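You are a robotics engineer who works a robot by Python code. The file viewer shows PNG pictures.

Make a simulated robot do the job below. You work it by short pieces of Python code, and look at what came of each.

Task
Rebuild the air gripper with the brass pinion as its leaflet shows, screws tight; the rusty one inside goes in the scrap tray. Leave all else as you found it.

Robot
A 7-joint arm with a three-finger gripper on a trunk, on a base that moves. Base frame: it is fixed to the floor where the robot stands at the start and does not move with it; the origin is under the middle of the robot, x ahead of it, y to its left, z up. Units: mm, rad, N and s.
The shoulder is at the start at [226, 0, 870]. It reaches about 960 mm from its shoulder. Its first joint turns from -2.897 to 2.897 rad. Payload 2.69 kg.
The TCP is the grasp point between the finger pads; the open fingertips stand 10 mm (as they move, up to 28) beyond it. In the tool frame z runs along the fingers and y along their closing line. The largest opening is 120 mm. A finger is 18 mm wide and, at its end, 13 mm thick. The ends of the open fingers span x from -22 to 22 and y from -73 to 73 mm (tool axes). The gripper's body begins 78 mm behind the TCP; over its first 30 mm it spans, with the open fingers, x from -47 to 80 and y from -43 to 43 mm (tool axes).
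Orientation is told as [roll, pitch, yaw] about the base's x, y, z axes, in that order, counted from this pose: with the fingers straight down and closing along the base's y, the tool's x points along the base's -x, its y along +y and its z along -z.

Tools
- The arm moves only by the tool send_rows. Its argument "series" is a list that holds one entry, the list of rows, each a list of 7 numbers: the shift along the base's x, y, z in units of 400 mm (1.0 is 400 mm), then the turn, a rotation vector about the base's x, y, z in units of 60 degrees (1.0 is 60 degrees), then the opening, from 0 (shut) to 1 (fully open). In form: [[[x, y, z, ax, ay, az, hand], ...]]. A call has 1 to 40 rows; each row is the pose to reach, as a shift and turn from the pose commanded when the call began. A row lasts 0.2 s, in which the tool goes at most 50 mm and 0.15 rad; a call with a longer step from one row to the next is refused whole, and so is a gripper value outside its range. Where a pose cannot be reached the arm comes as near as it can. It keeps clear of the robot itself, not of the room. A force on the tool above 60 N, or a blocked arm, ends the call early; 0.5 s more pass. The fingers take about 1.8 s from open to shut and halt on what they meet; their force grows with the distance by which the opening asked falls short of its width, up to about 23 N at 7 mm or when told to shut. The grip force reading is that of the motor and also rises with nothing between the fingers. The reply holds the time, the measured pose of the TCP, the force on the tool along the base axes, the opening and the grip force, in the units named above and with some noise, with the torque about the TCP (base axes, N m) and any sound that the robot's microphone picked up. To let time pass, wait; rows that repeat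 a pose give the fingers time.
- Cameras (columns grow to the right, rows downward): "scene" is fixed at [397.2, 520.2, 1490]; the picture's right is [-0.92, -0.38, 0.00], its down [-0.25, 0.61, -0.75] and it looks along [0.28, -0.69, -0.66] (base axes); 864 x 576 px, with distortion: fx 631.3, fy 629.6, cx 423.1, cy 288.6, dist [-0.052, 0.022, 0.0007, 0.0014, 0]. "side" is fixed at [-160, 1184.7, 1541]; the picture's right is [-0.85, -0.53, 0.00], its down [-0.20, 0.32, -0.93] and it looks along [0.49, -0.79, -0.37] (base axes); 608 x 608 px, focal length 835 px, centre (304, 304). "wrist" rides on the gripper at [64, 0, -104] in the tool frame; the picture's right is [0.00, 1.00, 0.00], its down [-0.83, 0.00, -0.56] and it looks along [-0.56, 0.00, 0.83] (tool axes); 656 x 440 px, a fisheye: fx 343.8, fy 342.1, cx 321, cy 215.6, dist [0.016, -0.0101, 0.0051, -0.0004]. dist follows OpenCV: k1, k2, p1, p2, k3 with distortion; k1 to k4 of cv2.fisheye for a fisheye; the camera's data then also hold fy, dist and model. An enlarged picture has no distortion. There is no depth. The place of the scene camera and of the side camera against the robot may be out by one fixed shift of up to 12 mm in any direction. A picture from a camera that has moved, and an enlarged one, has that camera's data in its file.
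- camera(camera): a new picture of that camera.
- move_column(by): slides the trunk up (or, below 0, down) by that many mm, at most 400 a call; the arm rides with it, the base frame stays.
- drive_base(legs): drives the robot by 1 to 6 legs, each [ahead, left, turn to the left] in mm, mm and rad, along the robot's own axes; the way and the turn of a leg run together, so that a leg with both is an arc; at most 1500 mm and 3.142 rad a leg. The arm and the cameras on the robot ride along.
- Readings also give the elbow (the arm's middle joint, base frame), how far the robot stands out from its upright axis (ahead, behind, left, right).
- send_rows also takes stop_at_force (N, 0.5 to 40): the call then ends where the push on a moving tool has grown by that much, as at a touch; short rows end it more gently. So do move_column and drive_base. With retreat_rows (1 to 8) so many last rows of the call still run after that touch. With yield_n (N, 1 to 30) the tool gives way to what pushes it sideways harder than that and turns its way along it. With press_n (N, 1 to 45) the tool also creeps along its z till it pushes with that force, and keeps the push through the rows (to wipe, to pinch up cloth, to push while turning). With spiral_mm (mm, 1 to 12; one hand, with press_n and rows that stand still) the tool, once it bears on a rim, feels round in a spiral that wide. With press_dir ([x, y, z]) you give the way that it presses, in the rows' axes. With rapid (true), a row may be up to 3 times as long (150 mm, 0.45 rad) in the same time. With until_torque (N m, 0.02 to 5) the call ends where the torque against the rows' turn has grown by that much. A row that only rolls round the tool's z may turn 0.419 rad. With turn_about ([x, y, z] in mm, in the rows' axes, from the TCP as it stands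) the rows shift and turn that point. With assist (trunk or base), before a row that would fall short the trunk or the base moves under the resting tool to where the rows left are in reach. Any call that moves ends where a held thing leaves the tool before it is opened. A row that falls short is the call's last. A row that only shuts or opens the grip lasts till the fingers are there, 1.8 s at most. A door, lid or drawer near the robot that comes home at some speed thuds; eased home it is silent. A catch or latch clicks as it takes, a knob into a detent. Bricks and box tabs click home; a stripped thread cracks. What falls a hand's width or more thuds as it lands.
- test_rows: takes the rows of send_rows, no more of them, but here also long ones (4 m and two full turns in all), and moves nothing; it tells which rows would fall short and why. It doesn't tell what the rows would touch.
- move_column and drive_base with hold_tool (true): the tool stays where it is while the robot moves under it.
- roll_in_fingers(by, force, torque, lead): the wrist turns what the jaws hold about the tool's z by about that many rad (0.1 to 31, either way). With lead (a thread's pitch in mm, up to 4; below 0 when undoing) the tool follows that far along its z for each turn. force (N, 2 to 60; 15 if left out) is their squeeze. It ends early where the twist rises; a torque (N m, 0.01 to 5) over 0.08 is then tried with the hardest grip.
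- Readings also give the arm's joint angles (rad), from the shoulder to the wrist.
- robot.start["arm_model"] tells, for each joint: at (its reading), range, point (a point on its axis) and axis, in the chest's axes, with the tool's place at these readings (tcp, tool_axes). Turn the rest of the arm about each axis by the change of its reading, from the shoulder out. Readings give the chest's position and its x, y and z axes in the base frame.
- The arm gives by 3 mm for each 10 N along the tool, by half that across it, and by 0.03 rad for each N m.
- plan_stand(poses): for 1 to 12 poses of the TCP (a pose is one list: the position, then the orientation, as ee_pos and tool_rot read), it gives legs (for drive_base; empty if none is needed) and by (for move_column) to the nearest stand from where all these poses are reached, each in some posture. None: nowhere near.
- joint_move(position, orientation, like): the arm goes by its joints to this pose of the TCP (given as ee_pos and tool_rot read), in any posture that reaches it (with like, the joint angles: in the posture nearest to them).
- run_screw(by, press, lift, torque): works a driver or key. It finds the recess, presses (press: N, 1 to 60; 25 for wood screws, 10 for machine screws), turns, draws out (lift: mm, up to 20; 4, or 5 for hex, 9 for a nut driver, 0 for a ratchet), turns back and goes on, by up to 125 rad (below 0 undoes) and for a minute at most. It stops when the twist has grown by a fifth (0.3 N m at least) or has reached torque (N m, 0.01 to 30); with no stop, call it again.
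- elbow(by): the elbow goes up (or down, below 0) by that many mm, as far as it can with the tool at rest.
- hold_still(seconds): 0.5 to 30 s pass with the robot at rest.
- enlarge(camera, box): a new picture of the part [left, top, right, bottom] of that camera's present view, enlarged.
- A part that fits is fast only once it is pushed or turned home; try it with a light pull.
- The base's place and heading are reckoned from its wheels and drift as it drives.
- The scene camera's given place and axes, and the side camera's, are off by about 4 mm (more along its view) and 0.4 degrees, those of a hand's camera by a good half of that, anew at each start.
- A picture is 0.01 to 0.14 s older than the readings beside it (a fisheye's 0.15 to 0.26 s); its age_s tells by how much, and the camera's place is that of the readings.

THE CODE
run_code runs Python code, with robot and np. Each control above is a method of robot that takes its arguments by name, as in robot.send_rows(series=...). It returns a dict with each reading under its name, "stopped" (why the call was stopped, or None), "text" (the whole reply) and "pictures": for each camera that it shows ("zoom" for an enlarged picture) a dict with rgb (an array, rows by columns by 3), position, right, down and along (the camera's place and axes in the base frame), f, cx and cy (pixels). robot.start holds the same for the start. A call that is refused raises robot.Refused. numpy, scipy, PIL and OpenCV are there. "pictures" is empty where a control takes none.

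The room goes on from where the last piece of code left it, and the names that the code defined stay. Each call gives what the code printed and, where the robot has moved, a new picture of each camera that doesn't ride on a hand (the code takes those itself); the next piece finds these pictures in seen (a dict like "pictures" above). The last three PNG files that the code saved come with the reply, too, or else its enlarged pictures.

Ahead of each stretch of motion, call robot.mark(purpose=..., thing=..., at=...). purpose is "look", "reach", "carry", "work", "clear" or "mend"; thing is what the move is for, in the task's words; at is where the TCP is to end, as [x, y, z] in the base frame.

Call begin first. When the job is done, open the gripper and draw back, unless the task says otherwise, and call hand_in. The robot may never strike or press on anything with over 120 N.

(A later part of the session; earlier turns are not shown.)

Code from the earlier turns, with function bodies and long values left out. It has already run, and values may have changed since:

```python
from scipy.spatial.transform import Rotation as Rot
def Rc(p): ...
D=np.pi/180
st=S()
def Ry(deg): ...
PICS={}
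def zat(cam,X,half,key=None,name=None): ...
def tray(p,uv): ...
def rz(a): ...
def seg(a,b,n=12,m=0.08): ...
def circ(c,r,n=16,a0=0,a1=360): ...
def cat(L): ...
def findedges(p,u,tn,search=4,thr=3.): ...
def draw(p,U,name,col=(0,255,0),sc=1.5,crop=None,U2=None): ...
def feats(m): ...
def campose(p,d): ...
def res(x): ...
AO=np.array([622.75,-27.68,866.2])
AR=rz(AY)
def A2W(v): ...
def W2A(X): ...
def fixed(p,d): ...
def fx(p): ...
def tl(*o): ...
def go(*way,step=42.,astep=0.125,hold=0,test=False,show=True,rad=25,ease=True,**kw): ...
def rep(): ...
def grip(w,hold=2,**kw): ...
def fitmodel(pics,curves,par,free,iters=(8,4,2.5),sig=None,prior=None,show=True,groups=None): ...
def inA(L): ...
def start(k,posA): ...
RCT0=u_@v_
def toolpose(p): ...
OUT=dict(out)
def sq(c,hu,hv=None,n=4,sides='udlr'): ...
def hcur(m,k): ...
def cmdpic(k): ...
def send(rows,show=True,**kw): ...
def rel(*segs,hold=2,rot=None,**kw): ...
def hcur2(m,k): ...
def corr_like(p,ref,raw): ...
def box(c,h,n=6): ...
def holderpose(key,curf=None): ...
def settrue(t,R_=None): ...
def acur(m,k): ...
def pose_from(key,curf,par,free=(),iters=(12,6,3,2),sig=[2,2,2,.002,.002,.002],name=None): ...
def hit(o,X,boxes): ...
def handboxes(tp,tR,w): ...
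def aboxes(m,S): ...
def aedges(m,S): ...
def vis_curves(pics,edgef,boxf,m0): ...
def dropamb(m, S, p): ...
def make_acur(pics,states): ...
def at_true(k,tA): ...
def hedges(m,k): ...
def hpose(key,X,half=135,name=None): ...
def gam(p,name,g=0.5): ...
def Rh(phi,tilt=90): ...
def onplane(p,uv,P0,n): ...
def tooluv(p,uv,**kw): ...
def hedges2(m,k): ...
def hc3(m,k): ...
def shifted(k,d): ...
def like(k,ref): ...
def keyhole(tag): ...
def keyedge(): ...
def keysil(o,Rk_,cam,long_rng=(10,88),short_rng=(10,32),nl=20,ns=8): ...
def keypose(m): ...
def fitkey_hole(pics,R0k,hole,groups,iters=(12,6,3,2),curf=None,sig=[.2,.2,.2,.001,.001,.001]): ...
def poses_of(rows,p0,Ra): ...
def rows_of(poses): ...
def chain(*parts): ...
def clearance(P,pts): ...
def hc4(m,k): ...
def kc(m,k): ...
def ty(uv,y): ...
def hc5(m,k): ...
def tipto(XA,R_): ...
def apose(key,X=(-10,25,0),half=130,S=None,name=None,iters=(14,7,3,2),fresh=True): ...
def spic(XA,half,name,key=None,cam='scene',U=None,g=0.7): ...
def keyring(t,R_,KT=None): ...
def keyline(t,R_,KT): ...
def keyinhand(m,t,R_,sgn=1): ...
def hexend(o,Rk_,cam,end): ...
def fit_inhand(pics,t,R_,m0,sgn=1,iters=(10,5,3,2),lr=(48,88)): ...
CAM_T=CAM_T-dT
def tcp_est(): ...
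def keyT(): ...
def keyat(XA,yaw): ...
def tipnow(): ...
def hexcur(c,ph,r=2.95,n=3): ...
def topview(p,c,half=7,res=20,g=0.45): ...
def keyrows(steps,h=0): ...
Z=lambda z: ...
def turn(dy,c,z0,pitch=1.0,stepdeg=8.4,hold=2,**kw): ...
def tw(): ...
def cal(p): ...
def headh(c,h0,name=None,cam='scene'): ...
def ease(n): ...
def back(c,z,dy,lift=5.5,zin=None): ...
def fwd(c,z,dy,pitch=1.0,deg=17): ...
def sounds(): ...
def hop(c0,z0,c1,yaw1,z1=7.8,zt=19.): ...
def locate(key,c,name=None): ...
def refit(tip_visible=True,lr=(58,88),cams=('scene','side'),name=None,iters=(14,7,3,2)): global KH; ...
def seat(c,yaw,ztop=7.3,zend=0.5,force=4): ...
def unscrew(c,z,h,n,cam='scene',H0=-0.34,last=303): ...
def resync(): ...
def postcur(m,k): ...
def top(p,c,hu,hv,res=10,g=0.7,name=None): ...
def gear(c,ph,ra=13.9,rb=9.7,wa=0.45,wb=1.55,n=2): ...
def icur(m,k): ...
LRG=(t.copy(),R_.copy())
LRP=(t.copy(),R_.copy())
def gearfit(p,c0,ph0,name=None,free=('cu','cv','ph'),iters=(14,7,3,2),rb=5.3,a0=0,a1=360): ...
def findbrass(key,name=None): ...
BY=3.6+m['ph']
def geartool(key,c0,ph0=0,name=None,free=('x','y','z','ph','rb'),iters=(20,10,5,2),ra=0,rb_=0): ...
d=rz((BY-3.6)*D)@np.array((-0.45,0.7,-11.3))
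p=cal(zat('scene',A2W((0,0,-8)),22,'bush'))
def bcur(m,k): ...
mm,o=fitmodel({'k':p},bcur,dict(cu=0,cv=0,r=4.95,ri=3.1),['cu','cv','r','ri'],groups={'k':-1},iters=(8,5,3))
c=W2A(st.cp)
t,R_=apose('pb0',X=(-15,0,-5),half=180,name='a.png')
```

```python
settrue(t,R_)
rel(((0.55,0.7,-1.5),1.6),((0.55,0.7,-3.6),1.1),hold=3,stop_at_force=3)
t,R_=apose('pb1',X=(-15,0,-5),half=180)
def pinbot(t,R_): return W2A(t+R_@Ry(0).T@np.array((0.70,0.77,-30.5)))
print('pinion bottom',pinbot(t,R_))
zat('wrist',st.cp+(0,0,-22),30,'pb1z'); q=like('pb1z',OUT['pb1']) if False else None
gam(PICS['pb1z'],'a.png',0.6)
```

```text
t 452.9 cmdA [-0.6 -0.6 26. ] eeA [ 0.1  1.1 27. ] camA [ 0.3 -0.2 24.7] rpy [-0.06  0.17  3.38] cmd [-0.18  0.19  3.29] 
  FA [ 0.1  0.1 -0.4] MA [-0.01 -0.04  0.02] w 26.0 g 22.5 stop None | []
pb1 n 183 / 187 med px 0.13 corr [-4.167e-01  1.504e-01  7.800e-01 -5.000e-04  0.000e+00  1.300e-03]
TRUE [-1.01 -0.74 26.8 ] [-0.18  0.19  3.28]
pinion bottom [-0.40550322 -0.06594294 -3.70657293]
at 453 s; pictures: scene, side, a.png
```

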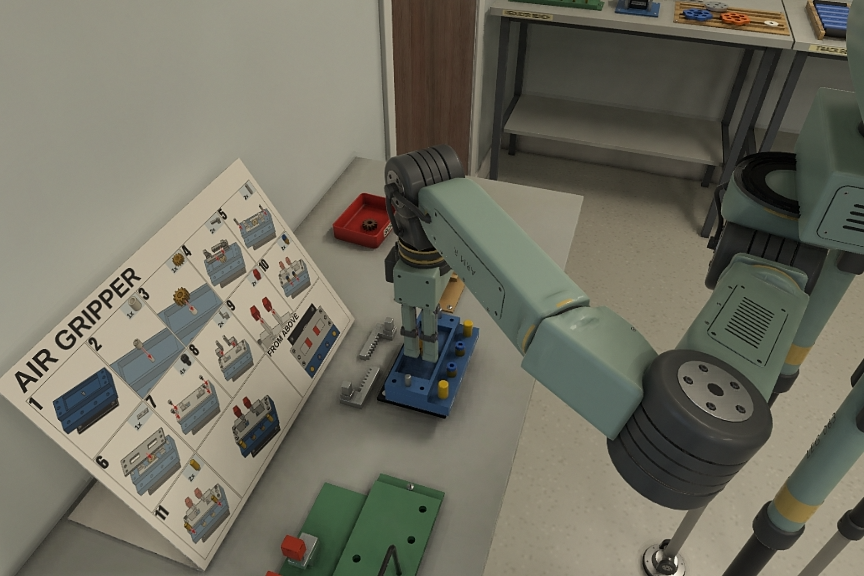

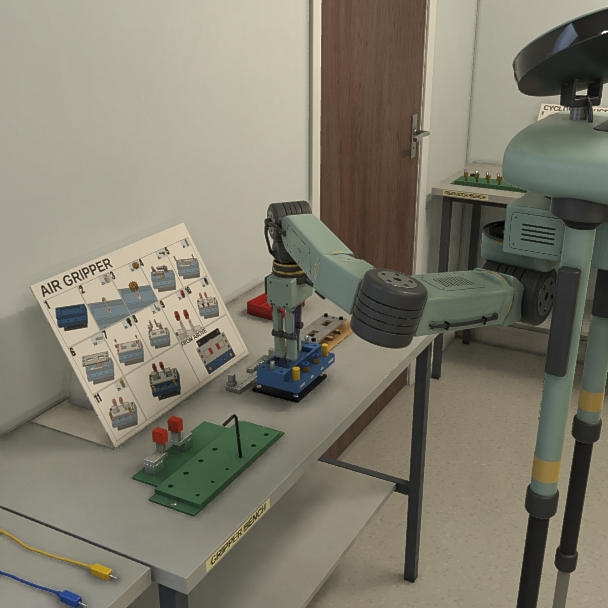

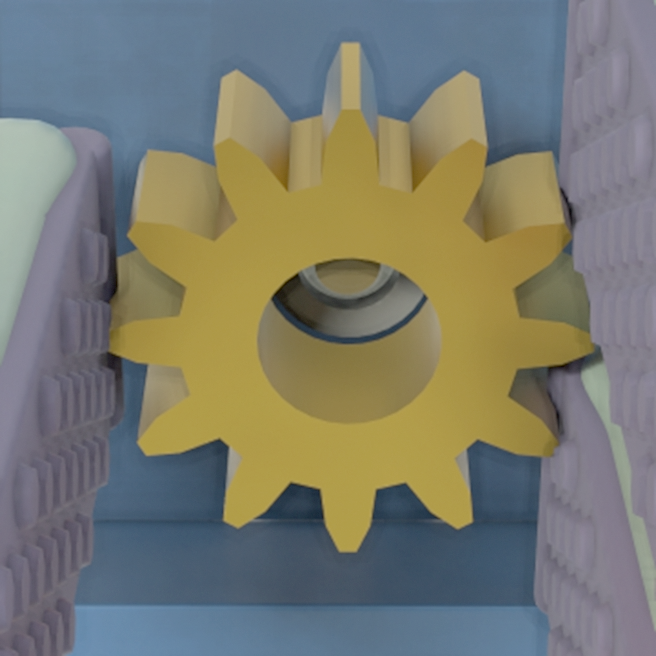

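```python
settrue(t,R_)
rel(((0.65,0.15,-1.0),1.3),((0.65,0.15,-4),1.0),((0.65,0.15,-14),1.6),hold=1,stop_at_force=3.5)
t,R_=apose('pb2',X=(-15,0,-5),half=180)
print('pinion bottom',pinbot(t,R_))
zat('wrist',t+(0,0,-22),30,'pb2z'); gam(PICS['pb2z'],'a.png',0.6)
```

```text
t 454.6 cmdA [ 1.8  0.6 23.9] eeA [ 1.6  1.1 24.3] camA [ 1.9  0.1 23.4] rpy [-0.06  0.17  3.38] cmd [-0.06  0.17  3.38] 
  FA [-0.1  0.2  1.5] MA [-0.02  0.02  0.  ] w 26.0 g 22.3 stop stopped in row 6: the force on the tool changed by as much as was asked; the commanded pose now lies on the row's line, as far along as the tool got | ["stopped in row 6: the force on the tool changed by as much as was asked; the commanded pose now lies on the row's line, as far along as the tool got"]
pb2 n 182 / 188 med px 0.16 corr [-1.8564e+00 -8.8210e-01  4.6930e-01  1.2000e-03  1.1000e-03  1.5000e-03]
TRUE [-0.08 -0.5  24.34] [-0.18  0.15  3.28]
pinion bottom [ 0.5505952   0.17247141 -6.16488278]
at 455 s; pictures: scene, side, a.png
```

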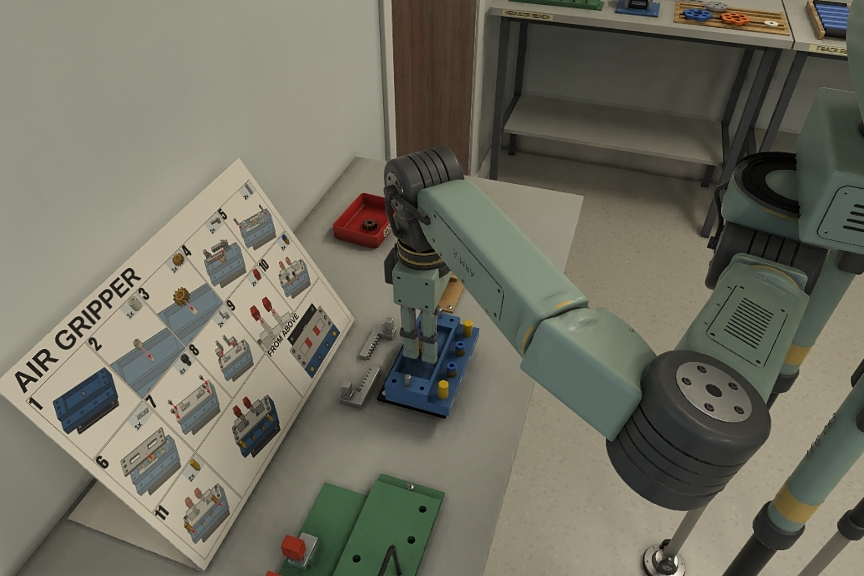

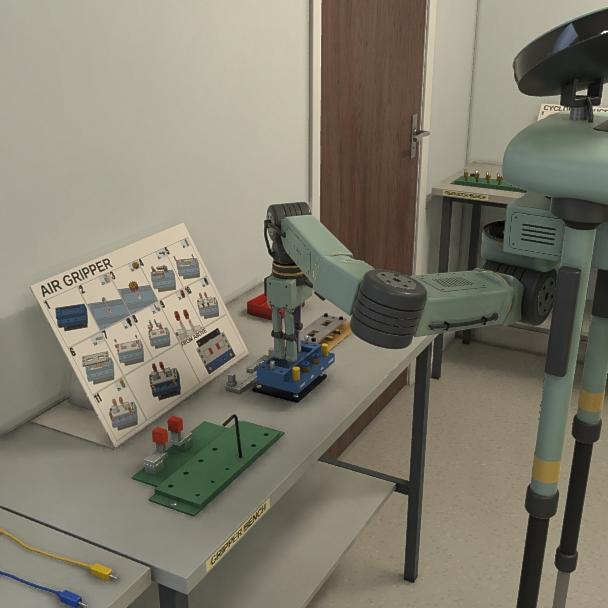

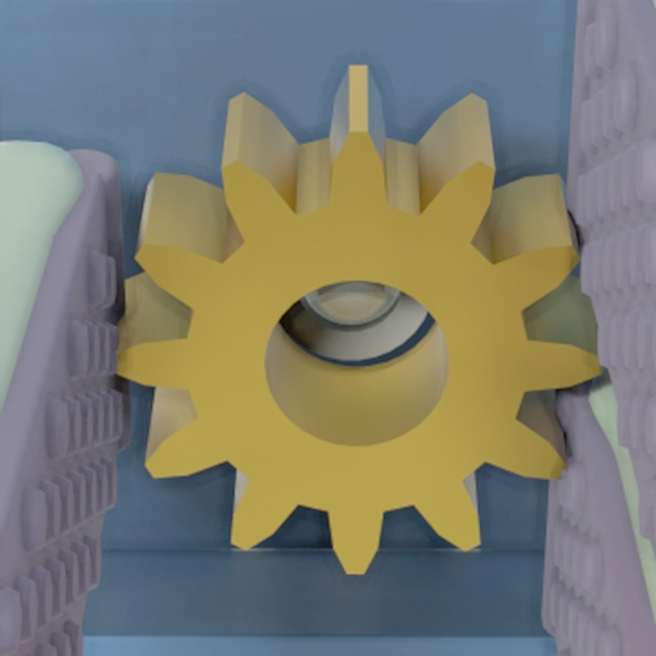

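```python
settrue(t,R_)
rel(((-0.55,-0.27,-0.5),0.2),((-0.45,-0.2,-3),0.9),((-0.45,-0.2,-12),1.6),hold=1,stop_at_force=5)
t,R_=apose('pb3',X=(-15,0,-5),half=180)
print('pinion bottom',pinbot(t,R_))
zat('wrist',t+(0,0,-22),30,'pb3z'); gam(PICS['pb3z'],'a.png',0.6)
```

```text
t 458.0 cmdA [ 0.6  0.6 13.3] eeA [ 0.4  1.3 13.8] camA [ 0.8 -0.1 12.7] rpy [-0.06  0.17  3.38] cmd [-0.06  0.17  3.38] 
  FA [0.  0.3 0.5] MA [ 0.01 -0.01  0.  ] w 26.0 g 22.9 stop stopped in row 14: the force on the tool changed by as much as was asked; the commanded pose now lies on the row's line, as far along as the tool got | ["stopped in row 14: the force on the tool changed by as much as was asked; the commanded pose now lies on the row's line, as far along as the tool got"]
pb3 n 170 / 177 med px 0.17 corr [-1.1038e+00 -1.2598e+00  1.4108e+00  2.3000e-03 -7.0000e-04 -0.0000e+00]
TRUE [-0.6  -0.97 14.63] [-0.19  0.2   3.27]
pinion bottom [-3.58036961e-04 -3.06147447e-01 -1.58710032e+01]
at 458 s; pictures: scene, side, a.png
```

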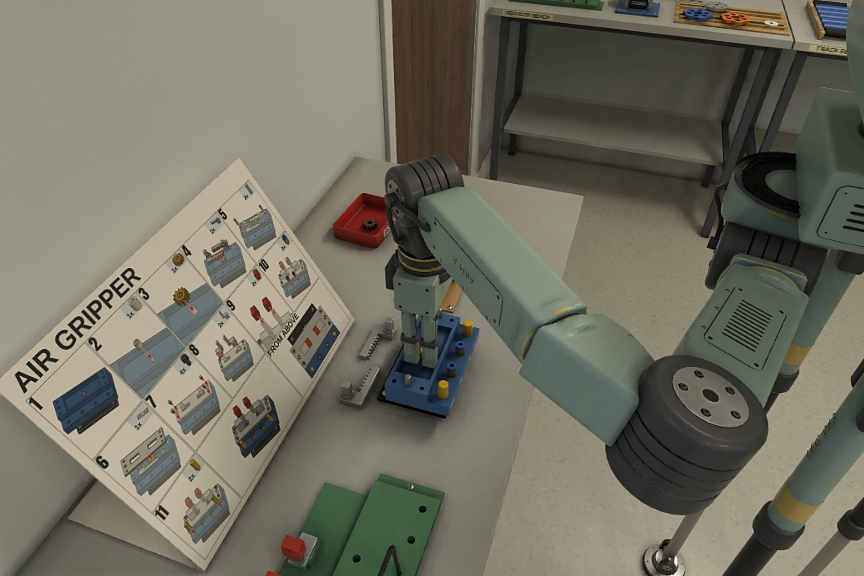

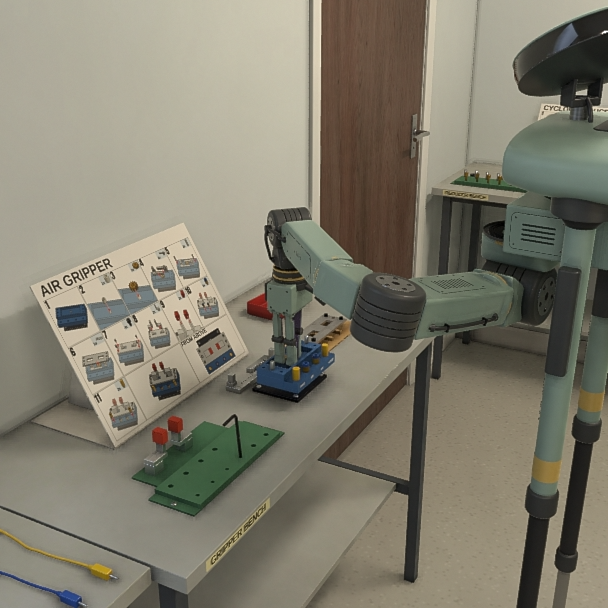

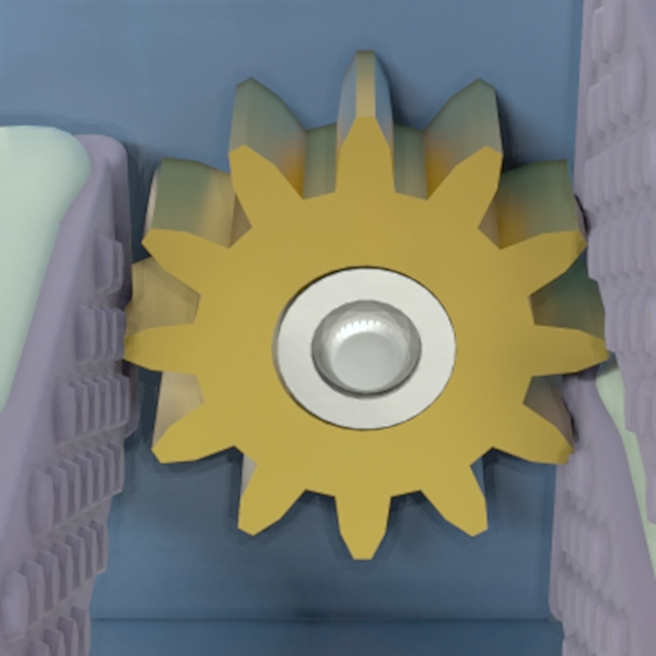

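```python
settrue(t,R_)
robot.mark(purpose='clear',thing='brass pinion',at=[float(x) for x in A2W((0,0,50))])
grip(36,hold=0)
L=W2A(LRP[0])
robot.mark(purpose='reach',thing='left rack',at=[float(x) for x in LRP[0]])
go((A2W((-0.3,-0.9,30)),Ry(3.4),36),(A2W((0,0,46)),Ry(4),34),(A2W((10,6,56)),Ry(14),30),(A2W((76,56,54)),Ry(82),26),(A2W(L+(0,0,50)),Ry(94),26),(A2W(L+(0,0,22)),Ry(94),26),step=26,astep=0.14,rad=10,hold=3)
t,R_=apose('lr2',X=(35,30,-25),half=200,name='a.png')
spic((40,20,-30),70,'b.png')
```

```text
t 458.5 cmdA [-0.6 -1.  14.6] eeA [ 0.4  1.3 13.8] camA [ 0.8 -0.  12.6] rpy [-0.06  0.17  3.38] cmd [-0.19  0.2   3.27] 
  FA [-0.2  0.1 -0.2] MA [ 0.02 -0.01 -0.04] w 35.8 g 0.0 stop None | []
t 462.4 cmdA [87.8 63.8  1.2] eeA [88.2 65.5  0.2] camA [89.4 65.7 -0.7] rpy [ 6.000e-02 -1.100e-01  9.391e+01] cmd [ 0. -0. 94.] 
  FA [ 0.4 -0.3  0.2] MA [ 0.    0.03 -0.02] w 26.3 g 0.1 stop None | []
lr2 n 152 / 185 med px 0.19 corr [-4.241e-01  4.543e-01  1.193e-01  8.000e-04 -2.000e-04  5.000e-04]
TRUE [87.58 64.2   1.24] [ 5.00e-02 -6.00e-02  9.38e+01]
at 462 s; pictures: scene, side, a.png, b.png
```

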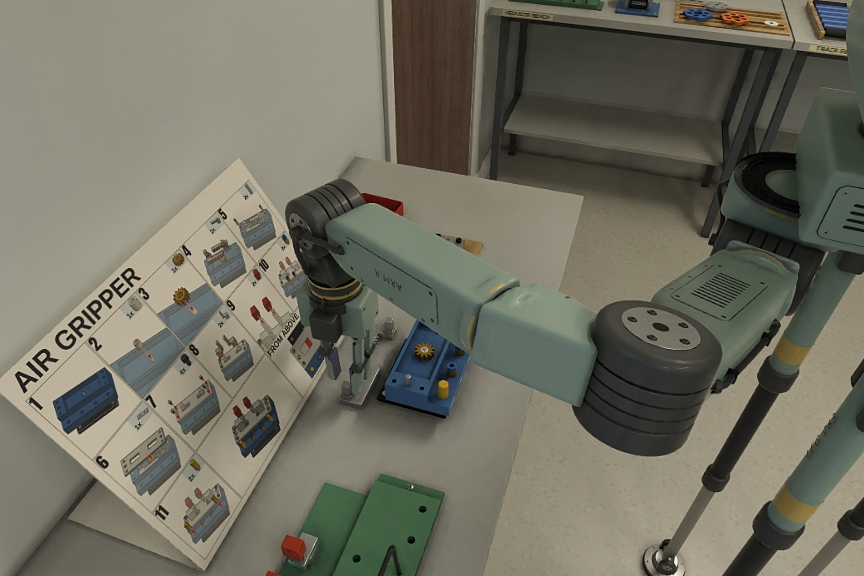

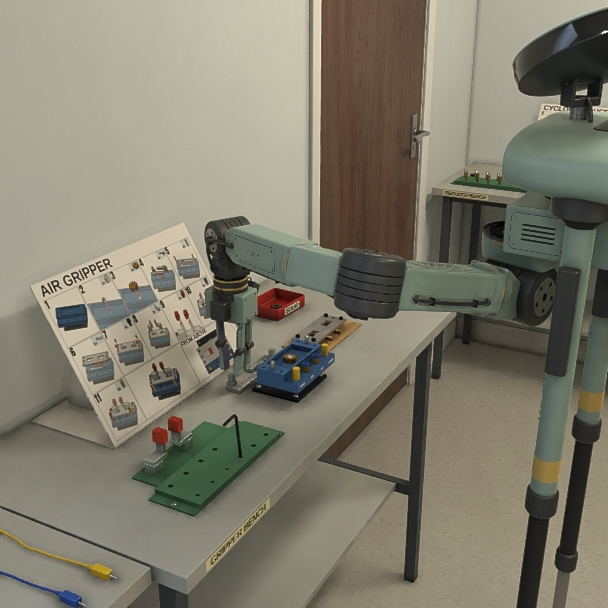

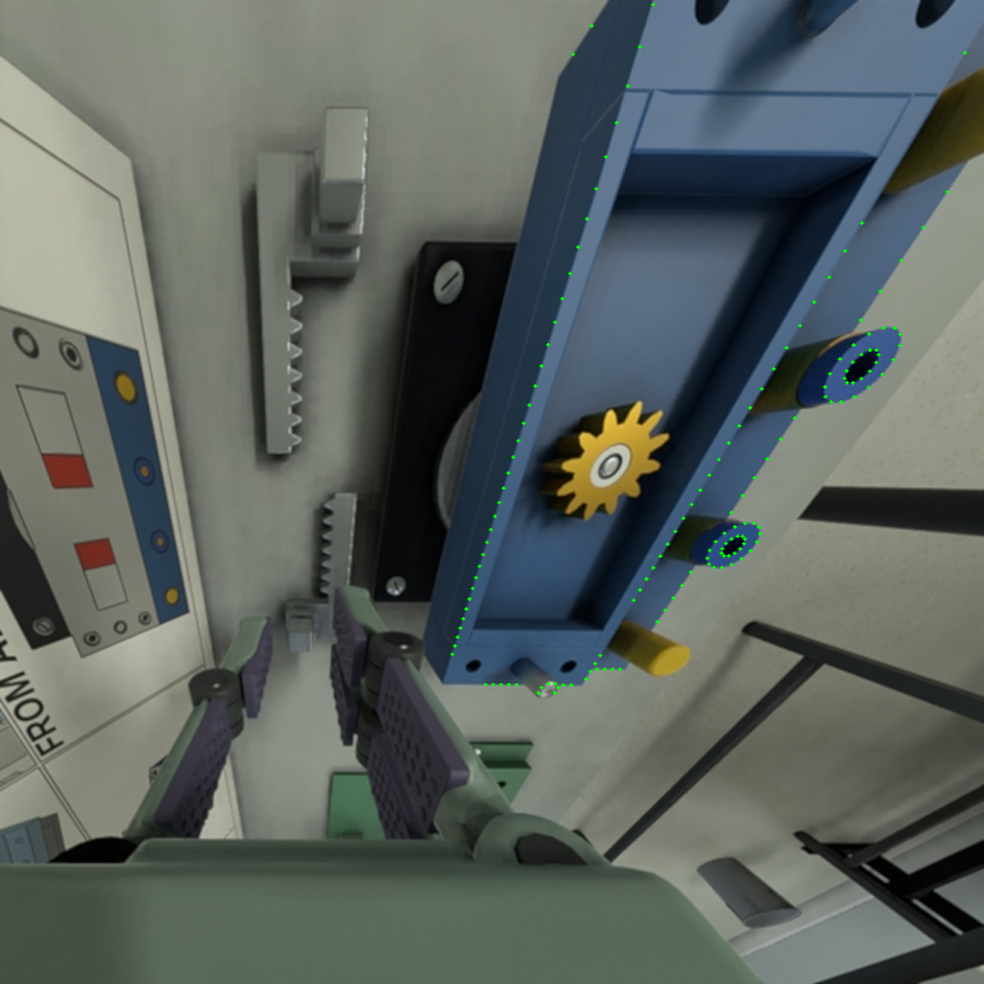

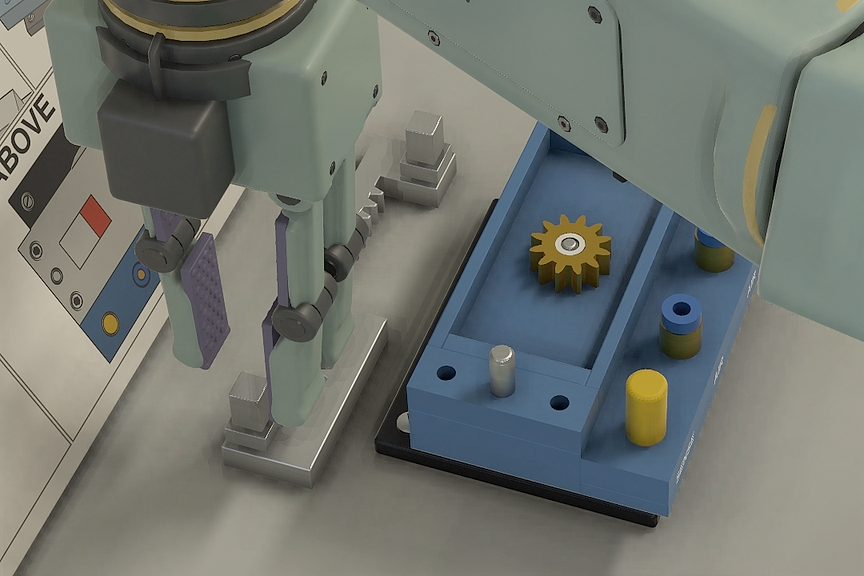

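```python
settrue(t,R_)
d=L+(0,0,0.2)-W2A(st.cp)
rel((d*0.6,7),(d,5),hold=1,rot=(0,0,0.2),stop_at_force=5)
grip(0,hold=2)
robot.mark(purpose='carry',thing='left rack',at=[float(x) for x in LRG[0]])
Y=Ry(93.6); G=W2A(LRG[0])
go((A2W(L+(0,0,45)),Ry(94),0),(A2W((80,60,56)),Y,0),(A2W((45,40,63)),Y,0),(A2W((3,G[1],62)),Y,0),(A2W((G[0],G[1],54)),Y,0),(A2W((G[0],G[1],45)),Y,0),step=24,rad=10,hold=3)
t,R_=apose('lr3',X=(0,10,-5),half=130,name='a.png')
```

```text
t 463.7 cmdA [ 87.8  63.8 -20.6] eeA [ 88.7  64.7 -22.1] camA [ 89.6  64.  -23.5] rpy [ 0.11  0.11 94.37] cmd [ 5.0e-02 -6.0e-02  9.4e+01] 
  FA [ 0.   0.6 -0.4] MA [ 0.    0.05 -0.05] w 26.3 g 0.0 stop None | []
t 464.9 cmdA [ 87.8  63.8 -20.6] eeA [ 88.7  64.6 -22.2] camA [ 89.7  63.9 -23.5] rpy [ 0.11  0.11 94.37] cmd [ 5.0e-02 -6.0e-02  9.4e+01] 
  FA [-0.1  0.  -0.2] MA [0.   0.   0.01] w 11.2 g 22.8 stop None | []
t 467.6 cmdA [-0.1 33.7 45. ] eeA [ 2.  34.  44.2] camA [ 1.4 34.3 43.2] rpy [ 0.   -0.11 93.85] cmd [-0.   0.  93.6] 
  FA [ 0.  -0.  -1.3] MA [-0.   -0.01  0.02] w 11.2 g 22.9 stop None | []
lr3 n 116 / 176 med px 0.13 corr [ 5.696e-01  1.784e-01  9.180e-02 -2.000e-04  1.600e-03  1.300e-03]
TRUE [ 0.75 33.79 45.06] [-1.00e-01 -8.00e-02  9.38e+01]
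at 468 s; pictures: scene, side, a.png
```

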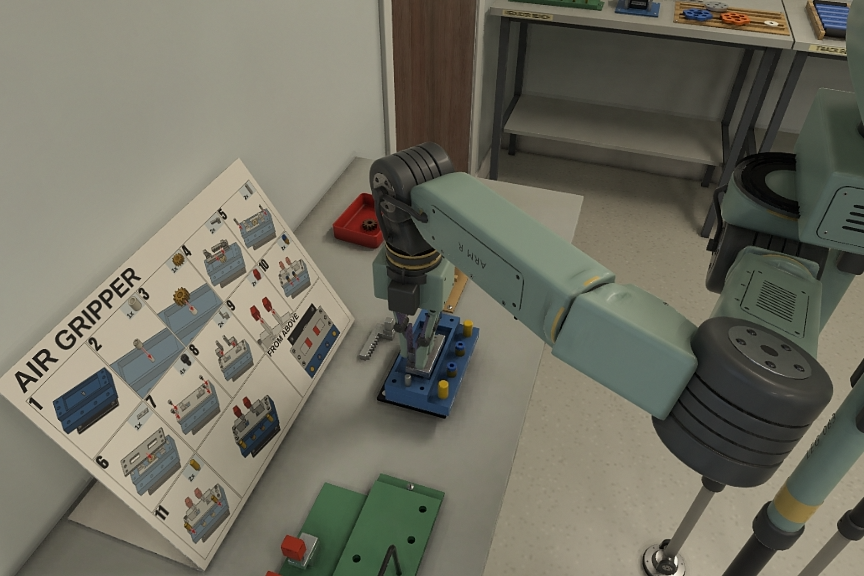

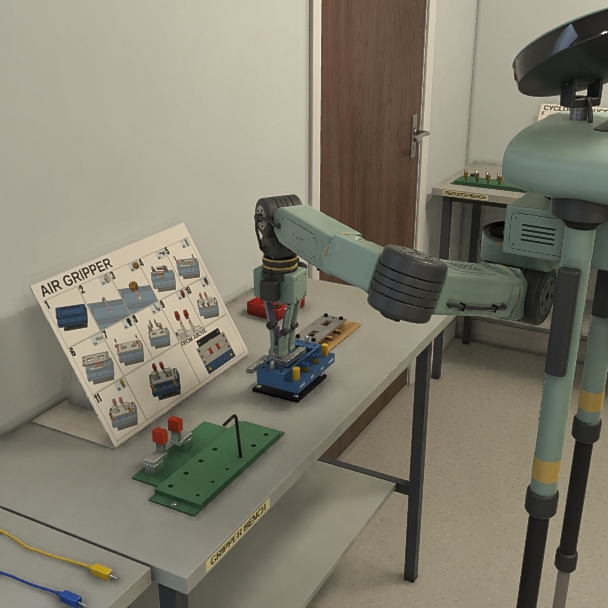

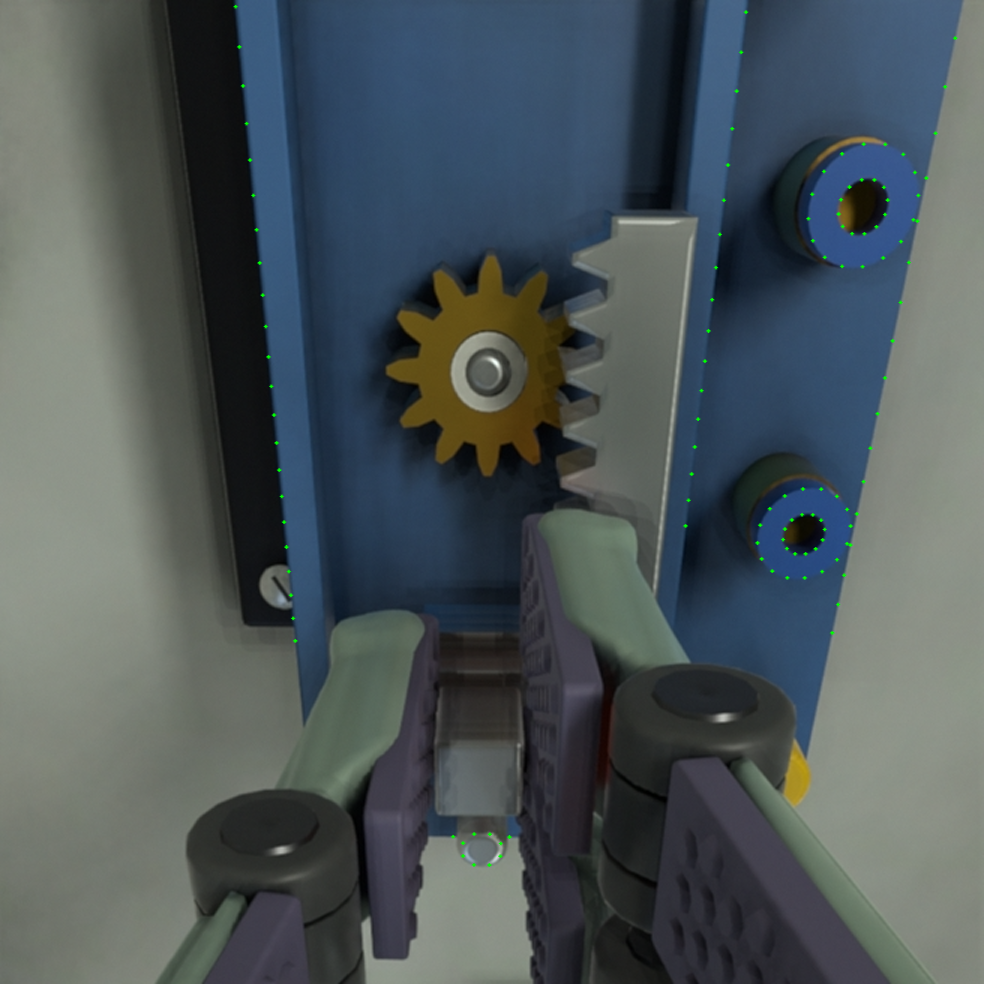

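```python
im=top(OUT['lr_g'],(-8,12,-6.8),22,36,res=14,g=0.7,name='a.png')
def rack_edges(m):
    """left rack in its own frame (seated pose); top z=-6.8"""
    z=-6.8; L=[seg((m['uo'],-18,z),(m['uo'],12,z),16,.02),seg((m['uo']+1,m['ve'],z),(m['ur']-1,m['ve'],z),6,.05)]
    for k in range(-3,2):
        vc=(k+.5)*6.283+m['v0']
        for s_ in (1,-1): L.append(seg((m['ur']+0.9,vc+s_*(m['wr']-0.9*m['sl']),z),(m['ur']+3.6,vc+s_*(m['wr']-3.6*m['sl']),z),3,.1))
    L+=sq((m['pu'],m['pv'],16.5),m['ph'],n=4,sides='ud')
    L.append(seg((-3.5,m['va'],z),(3.5,m['va'],z),6,.05))
    return cat(L)
RK=dict(uo=-23.5,ve=-19.6,ur=-14.5,v0=0,wr=2.3,sl=0.364,pu=0,pv=40,ph=5.4,va=30.4)
def rcur(m,k):
    X,T=rack_edges(m); return X@AR.T+AO,T@AR.T
q=dict(OUT['lr_g']); q.pop('w',None)
RK,o=fitmodel({'k':q},rcur,RK,['uo','ve','v0','wr','sl','pv','ph','va'],groups={'k':-1},iters=(5,3,2))
draw(o['k'],o['k']['U'],'b.png',sc=2.5,crop=(200,100,520,580))
```

```text
k n 66 / 66 med px 0.16 corr 
{'uo': -24.137, 've': -19.622, 'v0': 0.432, 'wr': 1.998, 'sl': 0.344, 'pv': 40.179, 'ph': 5.545, 'va': 30.428}
at 468 s; pictures: a.png, b.png
```

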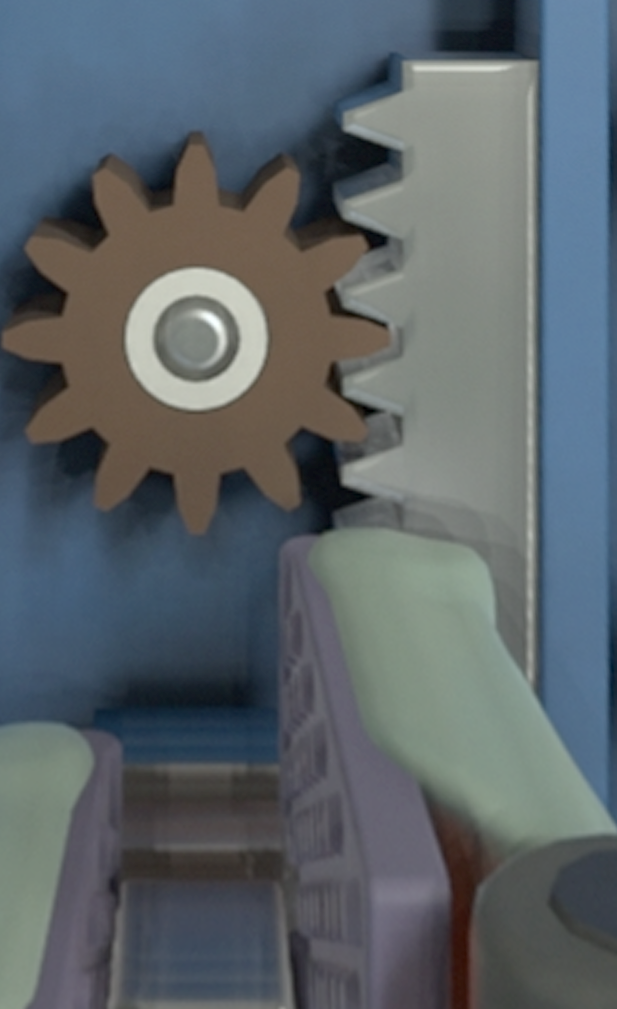

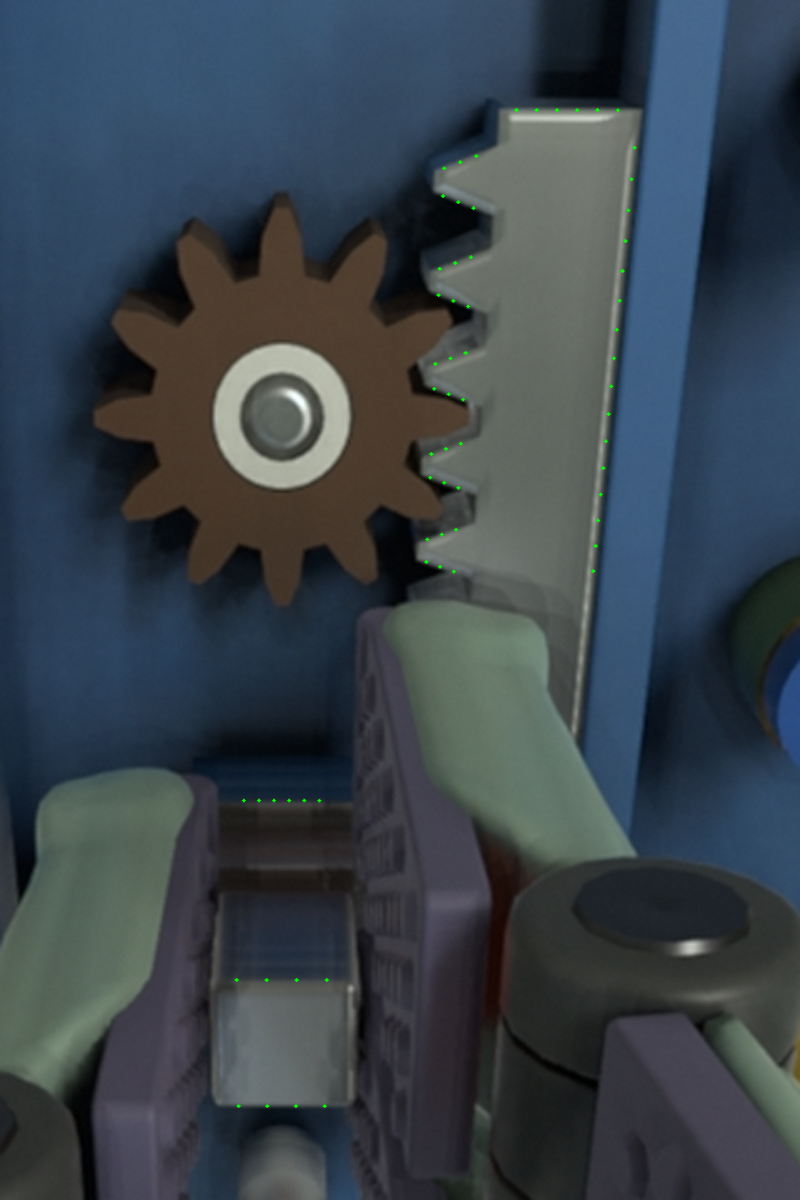

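```python
def rackfit(key,G,t,R_,sgn=1,RKm=None,name=None,free=('du','dv','dz','rw','ru')):
    """offset of the rack from the seat it had in picture G's grip"""
    RKm=RKm or RK; X0,T0=rack_edges(RKm); S=np.diag([sgn,sgn,1.]); X0=X0@S; T0=T0@S; piv=np.array((0,40.*sgn,-16.3))
    Rr=AR.T@R_@G[1].T@AR; c=W2A(t)+Rr@(piv-W2A(G[0]))-piv; rv=Rot.from_matrix(Rr).as_rotvec()/D
    def cur(m,k):
        Q=Rot.from_rotvec(np.array([m['ru'],m['rv'],m['rw']])*D).as_matrix()
        return ((X0-piv)@Q.T+piv+[m['du'],m['dv'],m['dz']])@AR.T+AO,T0@Q.T@AR.T
    q=dict(OUT[key]); q.pop('w',None); par=dict(du=c[0],dv=c[1],dz=c[2],ru=rv[0],rv=rv[1],rw=rv[2]); print('if rigid',{k:round(float(v),2) for k,v in par.items()})
    m,o=fitmodel({'k':q},cur,par,list(free),groups={'k':-1},iters=(5,3,2),prior={'ru':(rv[0],0.5),'dz':(c[2],1.0)})
    if name: draw(o['k'],o['k']['U'],name,sc=2.5,crop=(200,100,520,580))
    return m
m=rackfit('lr3',LRG,t,R_,name='b.png')
m_=rackfit('lr3',LRG,t,R_,free=('du','dv','dz','rw'))
pm=gearfit(dict(OUT['lr3'],w=None) if False else {k:v for k,v in OUT['lr3'].items() if k!='w'},(0,0,-6.1),0,free=('cu','cv','ph'),iters=(5,3,2),rb=5.1)
pm0=gearfit({k:v for k,v in OUT['lr_g'].items() if k!='w'},(0,0,-6.1),0,free=('cu','cv','ph'),iters=(5,3,2),rb=5.1)
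```

```text
if rigid {'du': 0.97, 'dv': 0.17, 'dz': 15.74, 'ru': 0.11, 'rv': -0.24, 'rw': 0.39}
k n 66 / 66 med px 0.2 corr 
{'du': 0.888, 'dv': 0.324, 'dz': 16.236, 'rw': -0.034, 'ru': 0.231}
if rigid {'du': 0.97, 'dv': 0.17, 'dz': 15.74, 'ru': 0.11, 'rv': -0.24, 'rw': 0.39}
k n 66 / 66 med px 0.21 corr 
{'du': 0.872, 'dv': 0.309, 'dz': 16.161, 'rw': -0.008}
k n 87 / 96 med px 0.63 corr 
{'cu': -0.262, 'cv': -0.017, 'ph': -0.282}
k n 95 / 96 med px 0.55 corr 
{'cu': 0.001, 'cv': 0.05, 'ph': 0.158}
at 468 s; pictures: b.png
```

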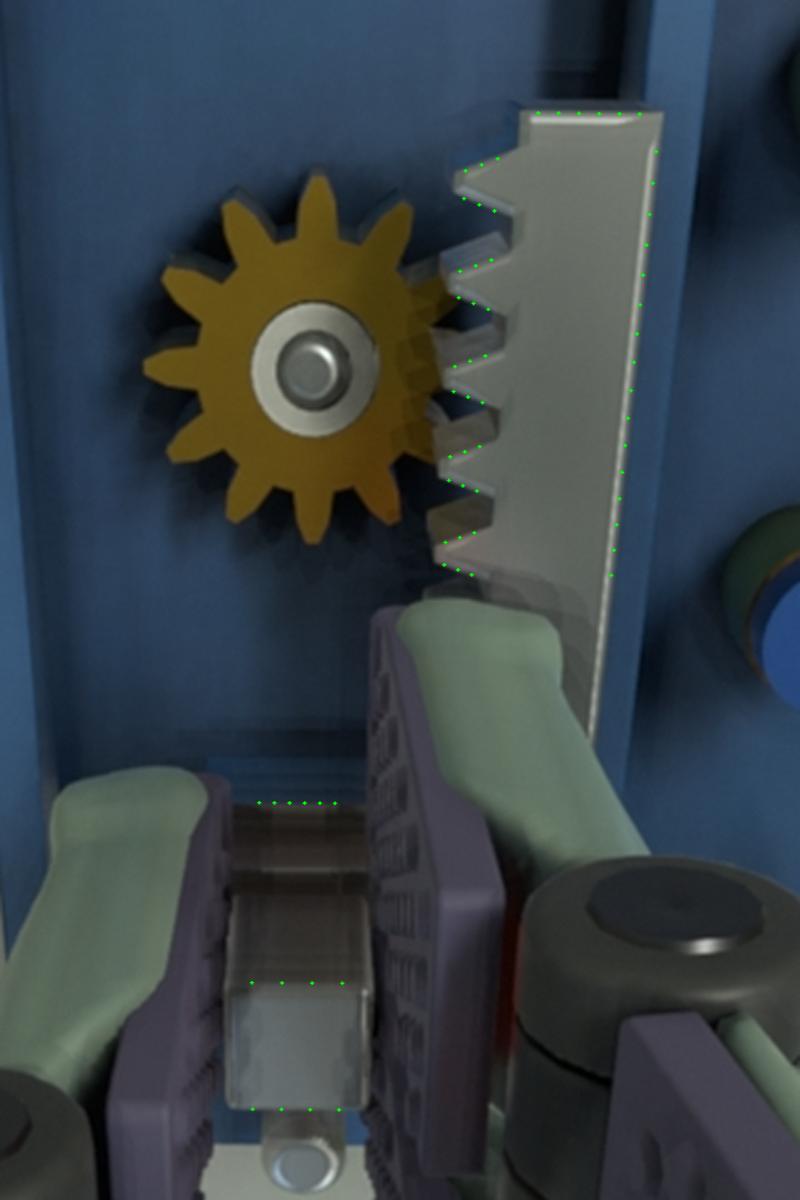

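```python
settrue(t,R_)
rel(((-0.6,-0.45,-1.6),1.8),((-0.6,-0.45,-3.4),1.0),hold=3,stop_at_force=3)
t,R_=apose('lr4',X=(0,10,-5),half=130)
m=rackfit('lr4',LRG,t,R_,name='b.png')
```

```text
t 469.0 cmdA [ 0.2 33.3 41.7] eeA [ 0.3 35.4 41.8] camA [ 1.3 33.7 41.5] rpy [ 0.   -0.11 93.85] cmd [-1.00e-01 -8.00e-02  9.38e+01] 
  FA [-0.1  0.5 -1. ] MA [ 0.01 -0.03  0.  ] w 11.2 g 23.3 stop None | []
lr4 n 114 / 173 med px 0.16 corr [-9.422e-01  1.465e-01 -2.007e-01 -7.000e-04  1.800e-03  1.800e-03]
TRUE [-0.51 33.45 41.41] [-1.000e-01 -6.000e-02  9.377e+01]
if rigid {'du': -0.29, 'dv': -0.18, 'dz': 12.08, 'ru': 0.09, 'rv': -0.24, 'rw': 0.37}
k n 66 / 66 med px 0.22 corr 
{'du': -0.386, 'dv': -0.016, 'dz': 12.547, 'rw': -0.069, 'ru': 0.157}
at 469 s; pictures: scene, side, b.png
```

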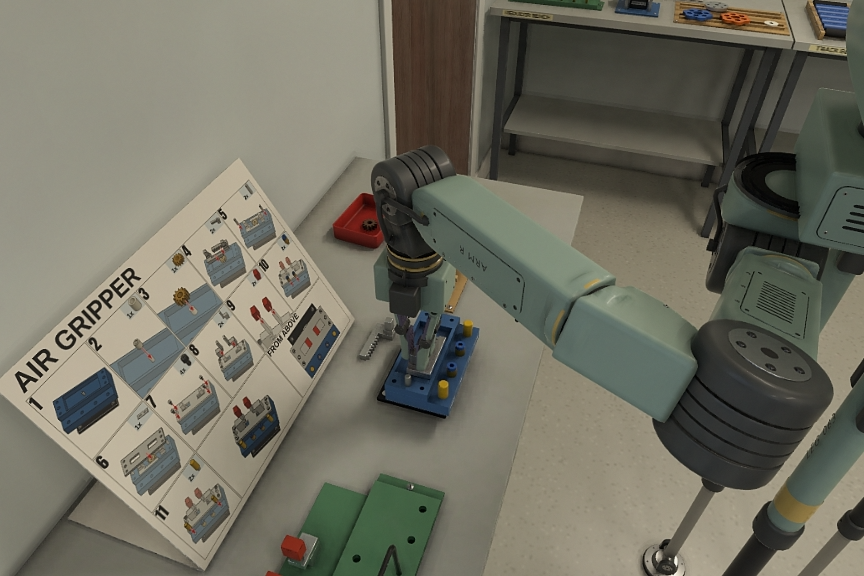

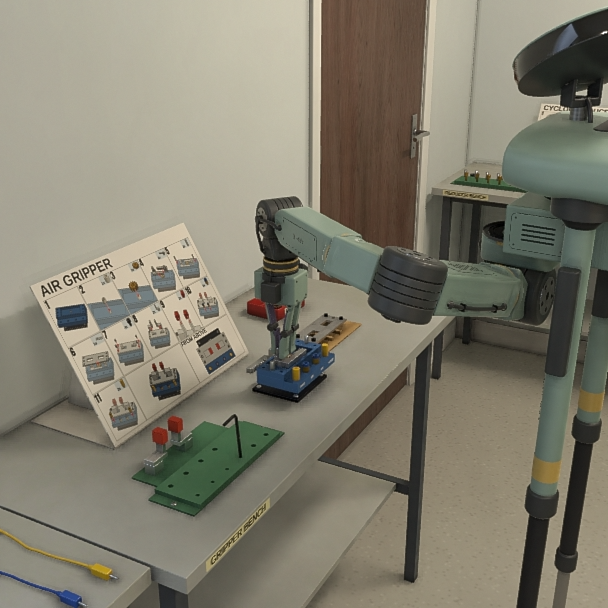

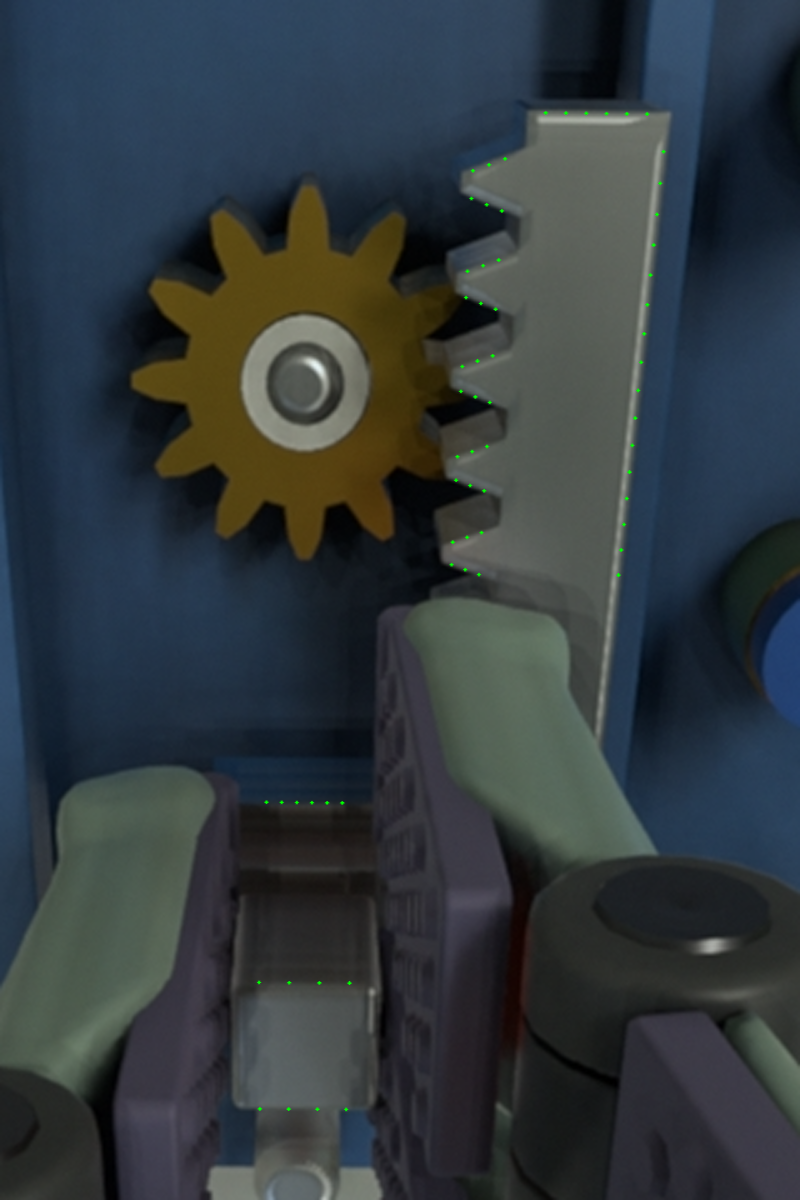

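```python
settrue(t,R_)
rel(((0.55,-0.15,-0.5),0.8),((0.55,-0.15,-3.5),1.0),((0.55,-0.15,-14.5),1.8),hold=1,stop_at_force=3.5)
t,R_=apose('lr5',X=(0,10,-5),half=130)
m=rackfit('lr5',LRG,t,R_,name='b.png')
```

```text
t 470.5 cmdA [ 1.2 35.  39.6] eeA [ 0.4 35.  40.8] camA [ 2.1 35.  38.4] rpy [ 0.   -0.11 93.85] cmd [ 0.   -0.11 93.85] 
  FA [ 1.8 -0.   0.3] MA [0.   0.01 0.03] w 11.2 g 23.2 stop stopped in row 5: the force on the tool changed by as much as was asked; the commanded pose now lies on the row's line, as far along as the tool got | ["stopped in row 5: the force on the tool changed by as much as was asked; the commanded pose now lies on the row's line, as far along as the tool got"]
lr5 n 117 / 175 med px 0.15 corr [-1.673e+00 -1.372e+00  2.883e-01  0.000e+00  1.700e-03  7.000e-04]
TRUE [-0.37 33.53 39.78] [-2.000e-02 -0.000e+00  9.376e+01]
if rigid {'du': -0.21, 'dv': -0.15, 'dz': 10.45, 'ru': 0.03, 'rv': -0.16, 'rw': 0.35}
k n 66 / 66 med px 0.25 corr 
{'du': -0.195, 'dv': -0.001, 'dz': 11.118, 'rw': -0.206, 'ru': 0.252}
at 470 s; pictures: scene, side, b.png
```

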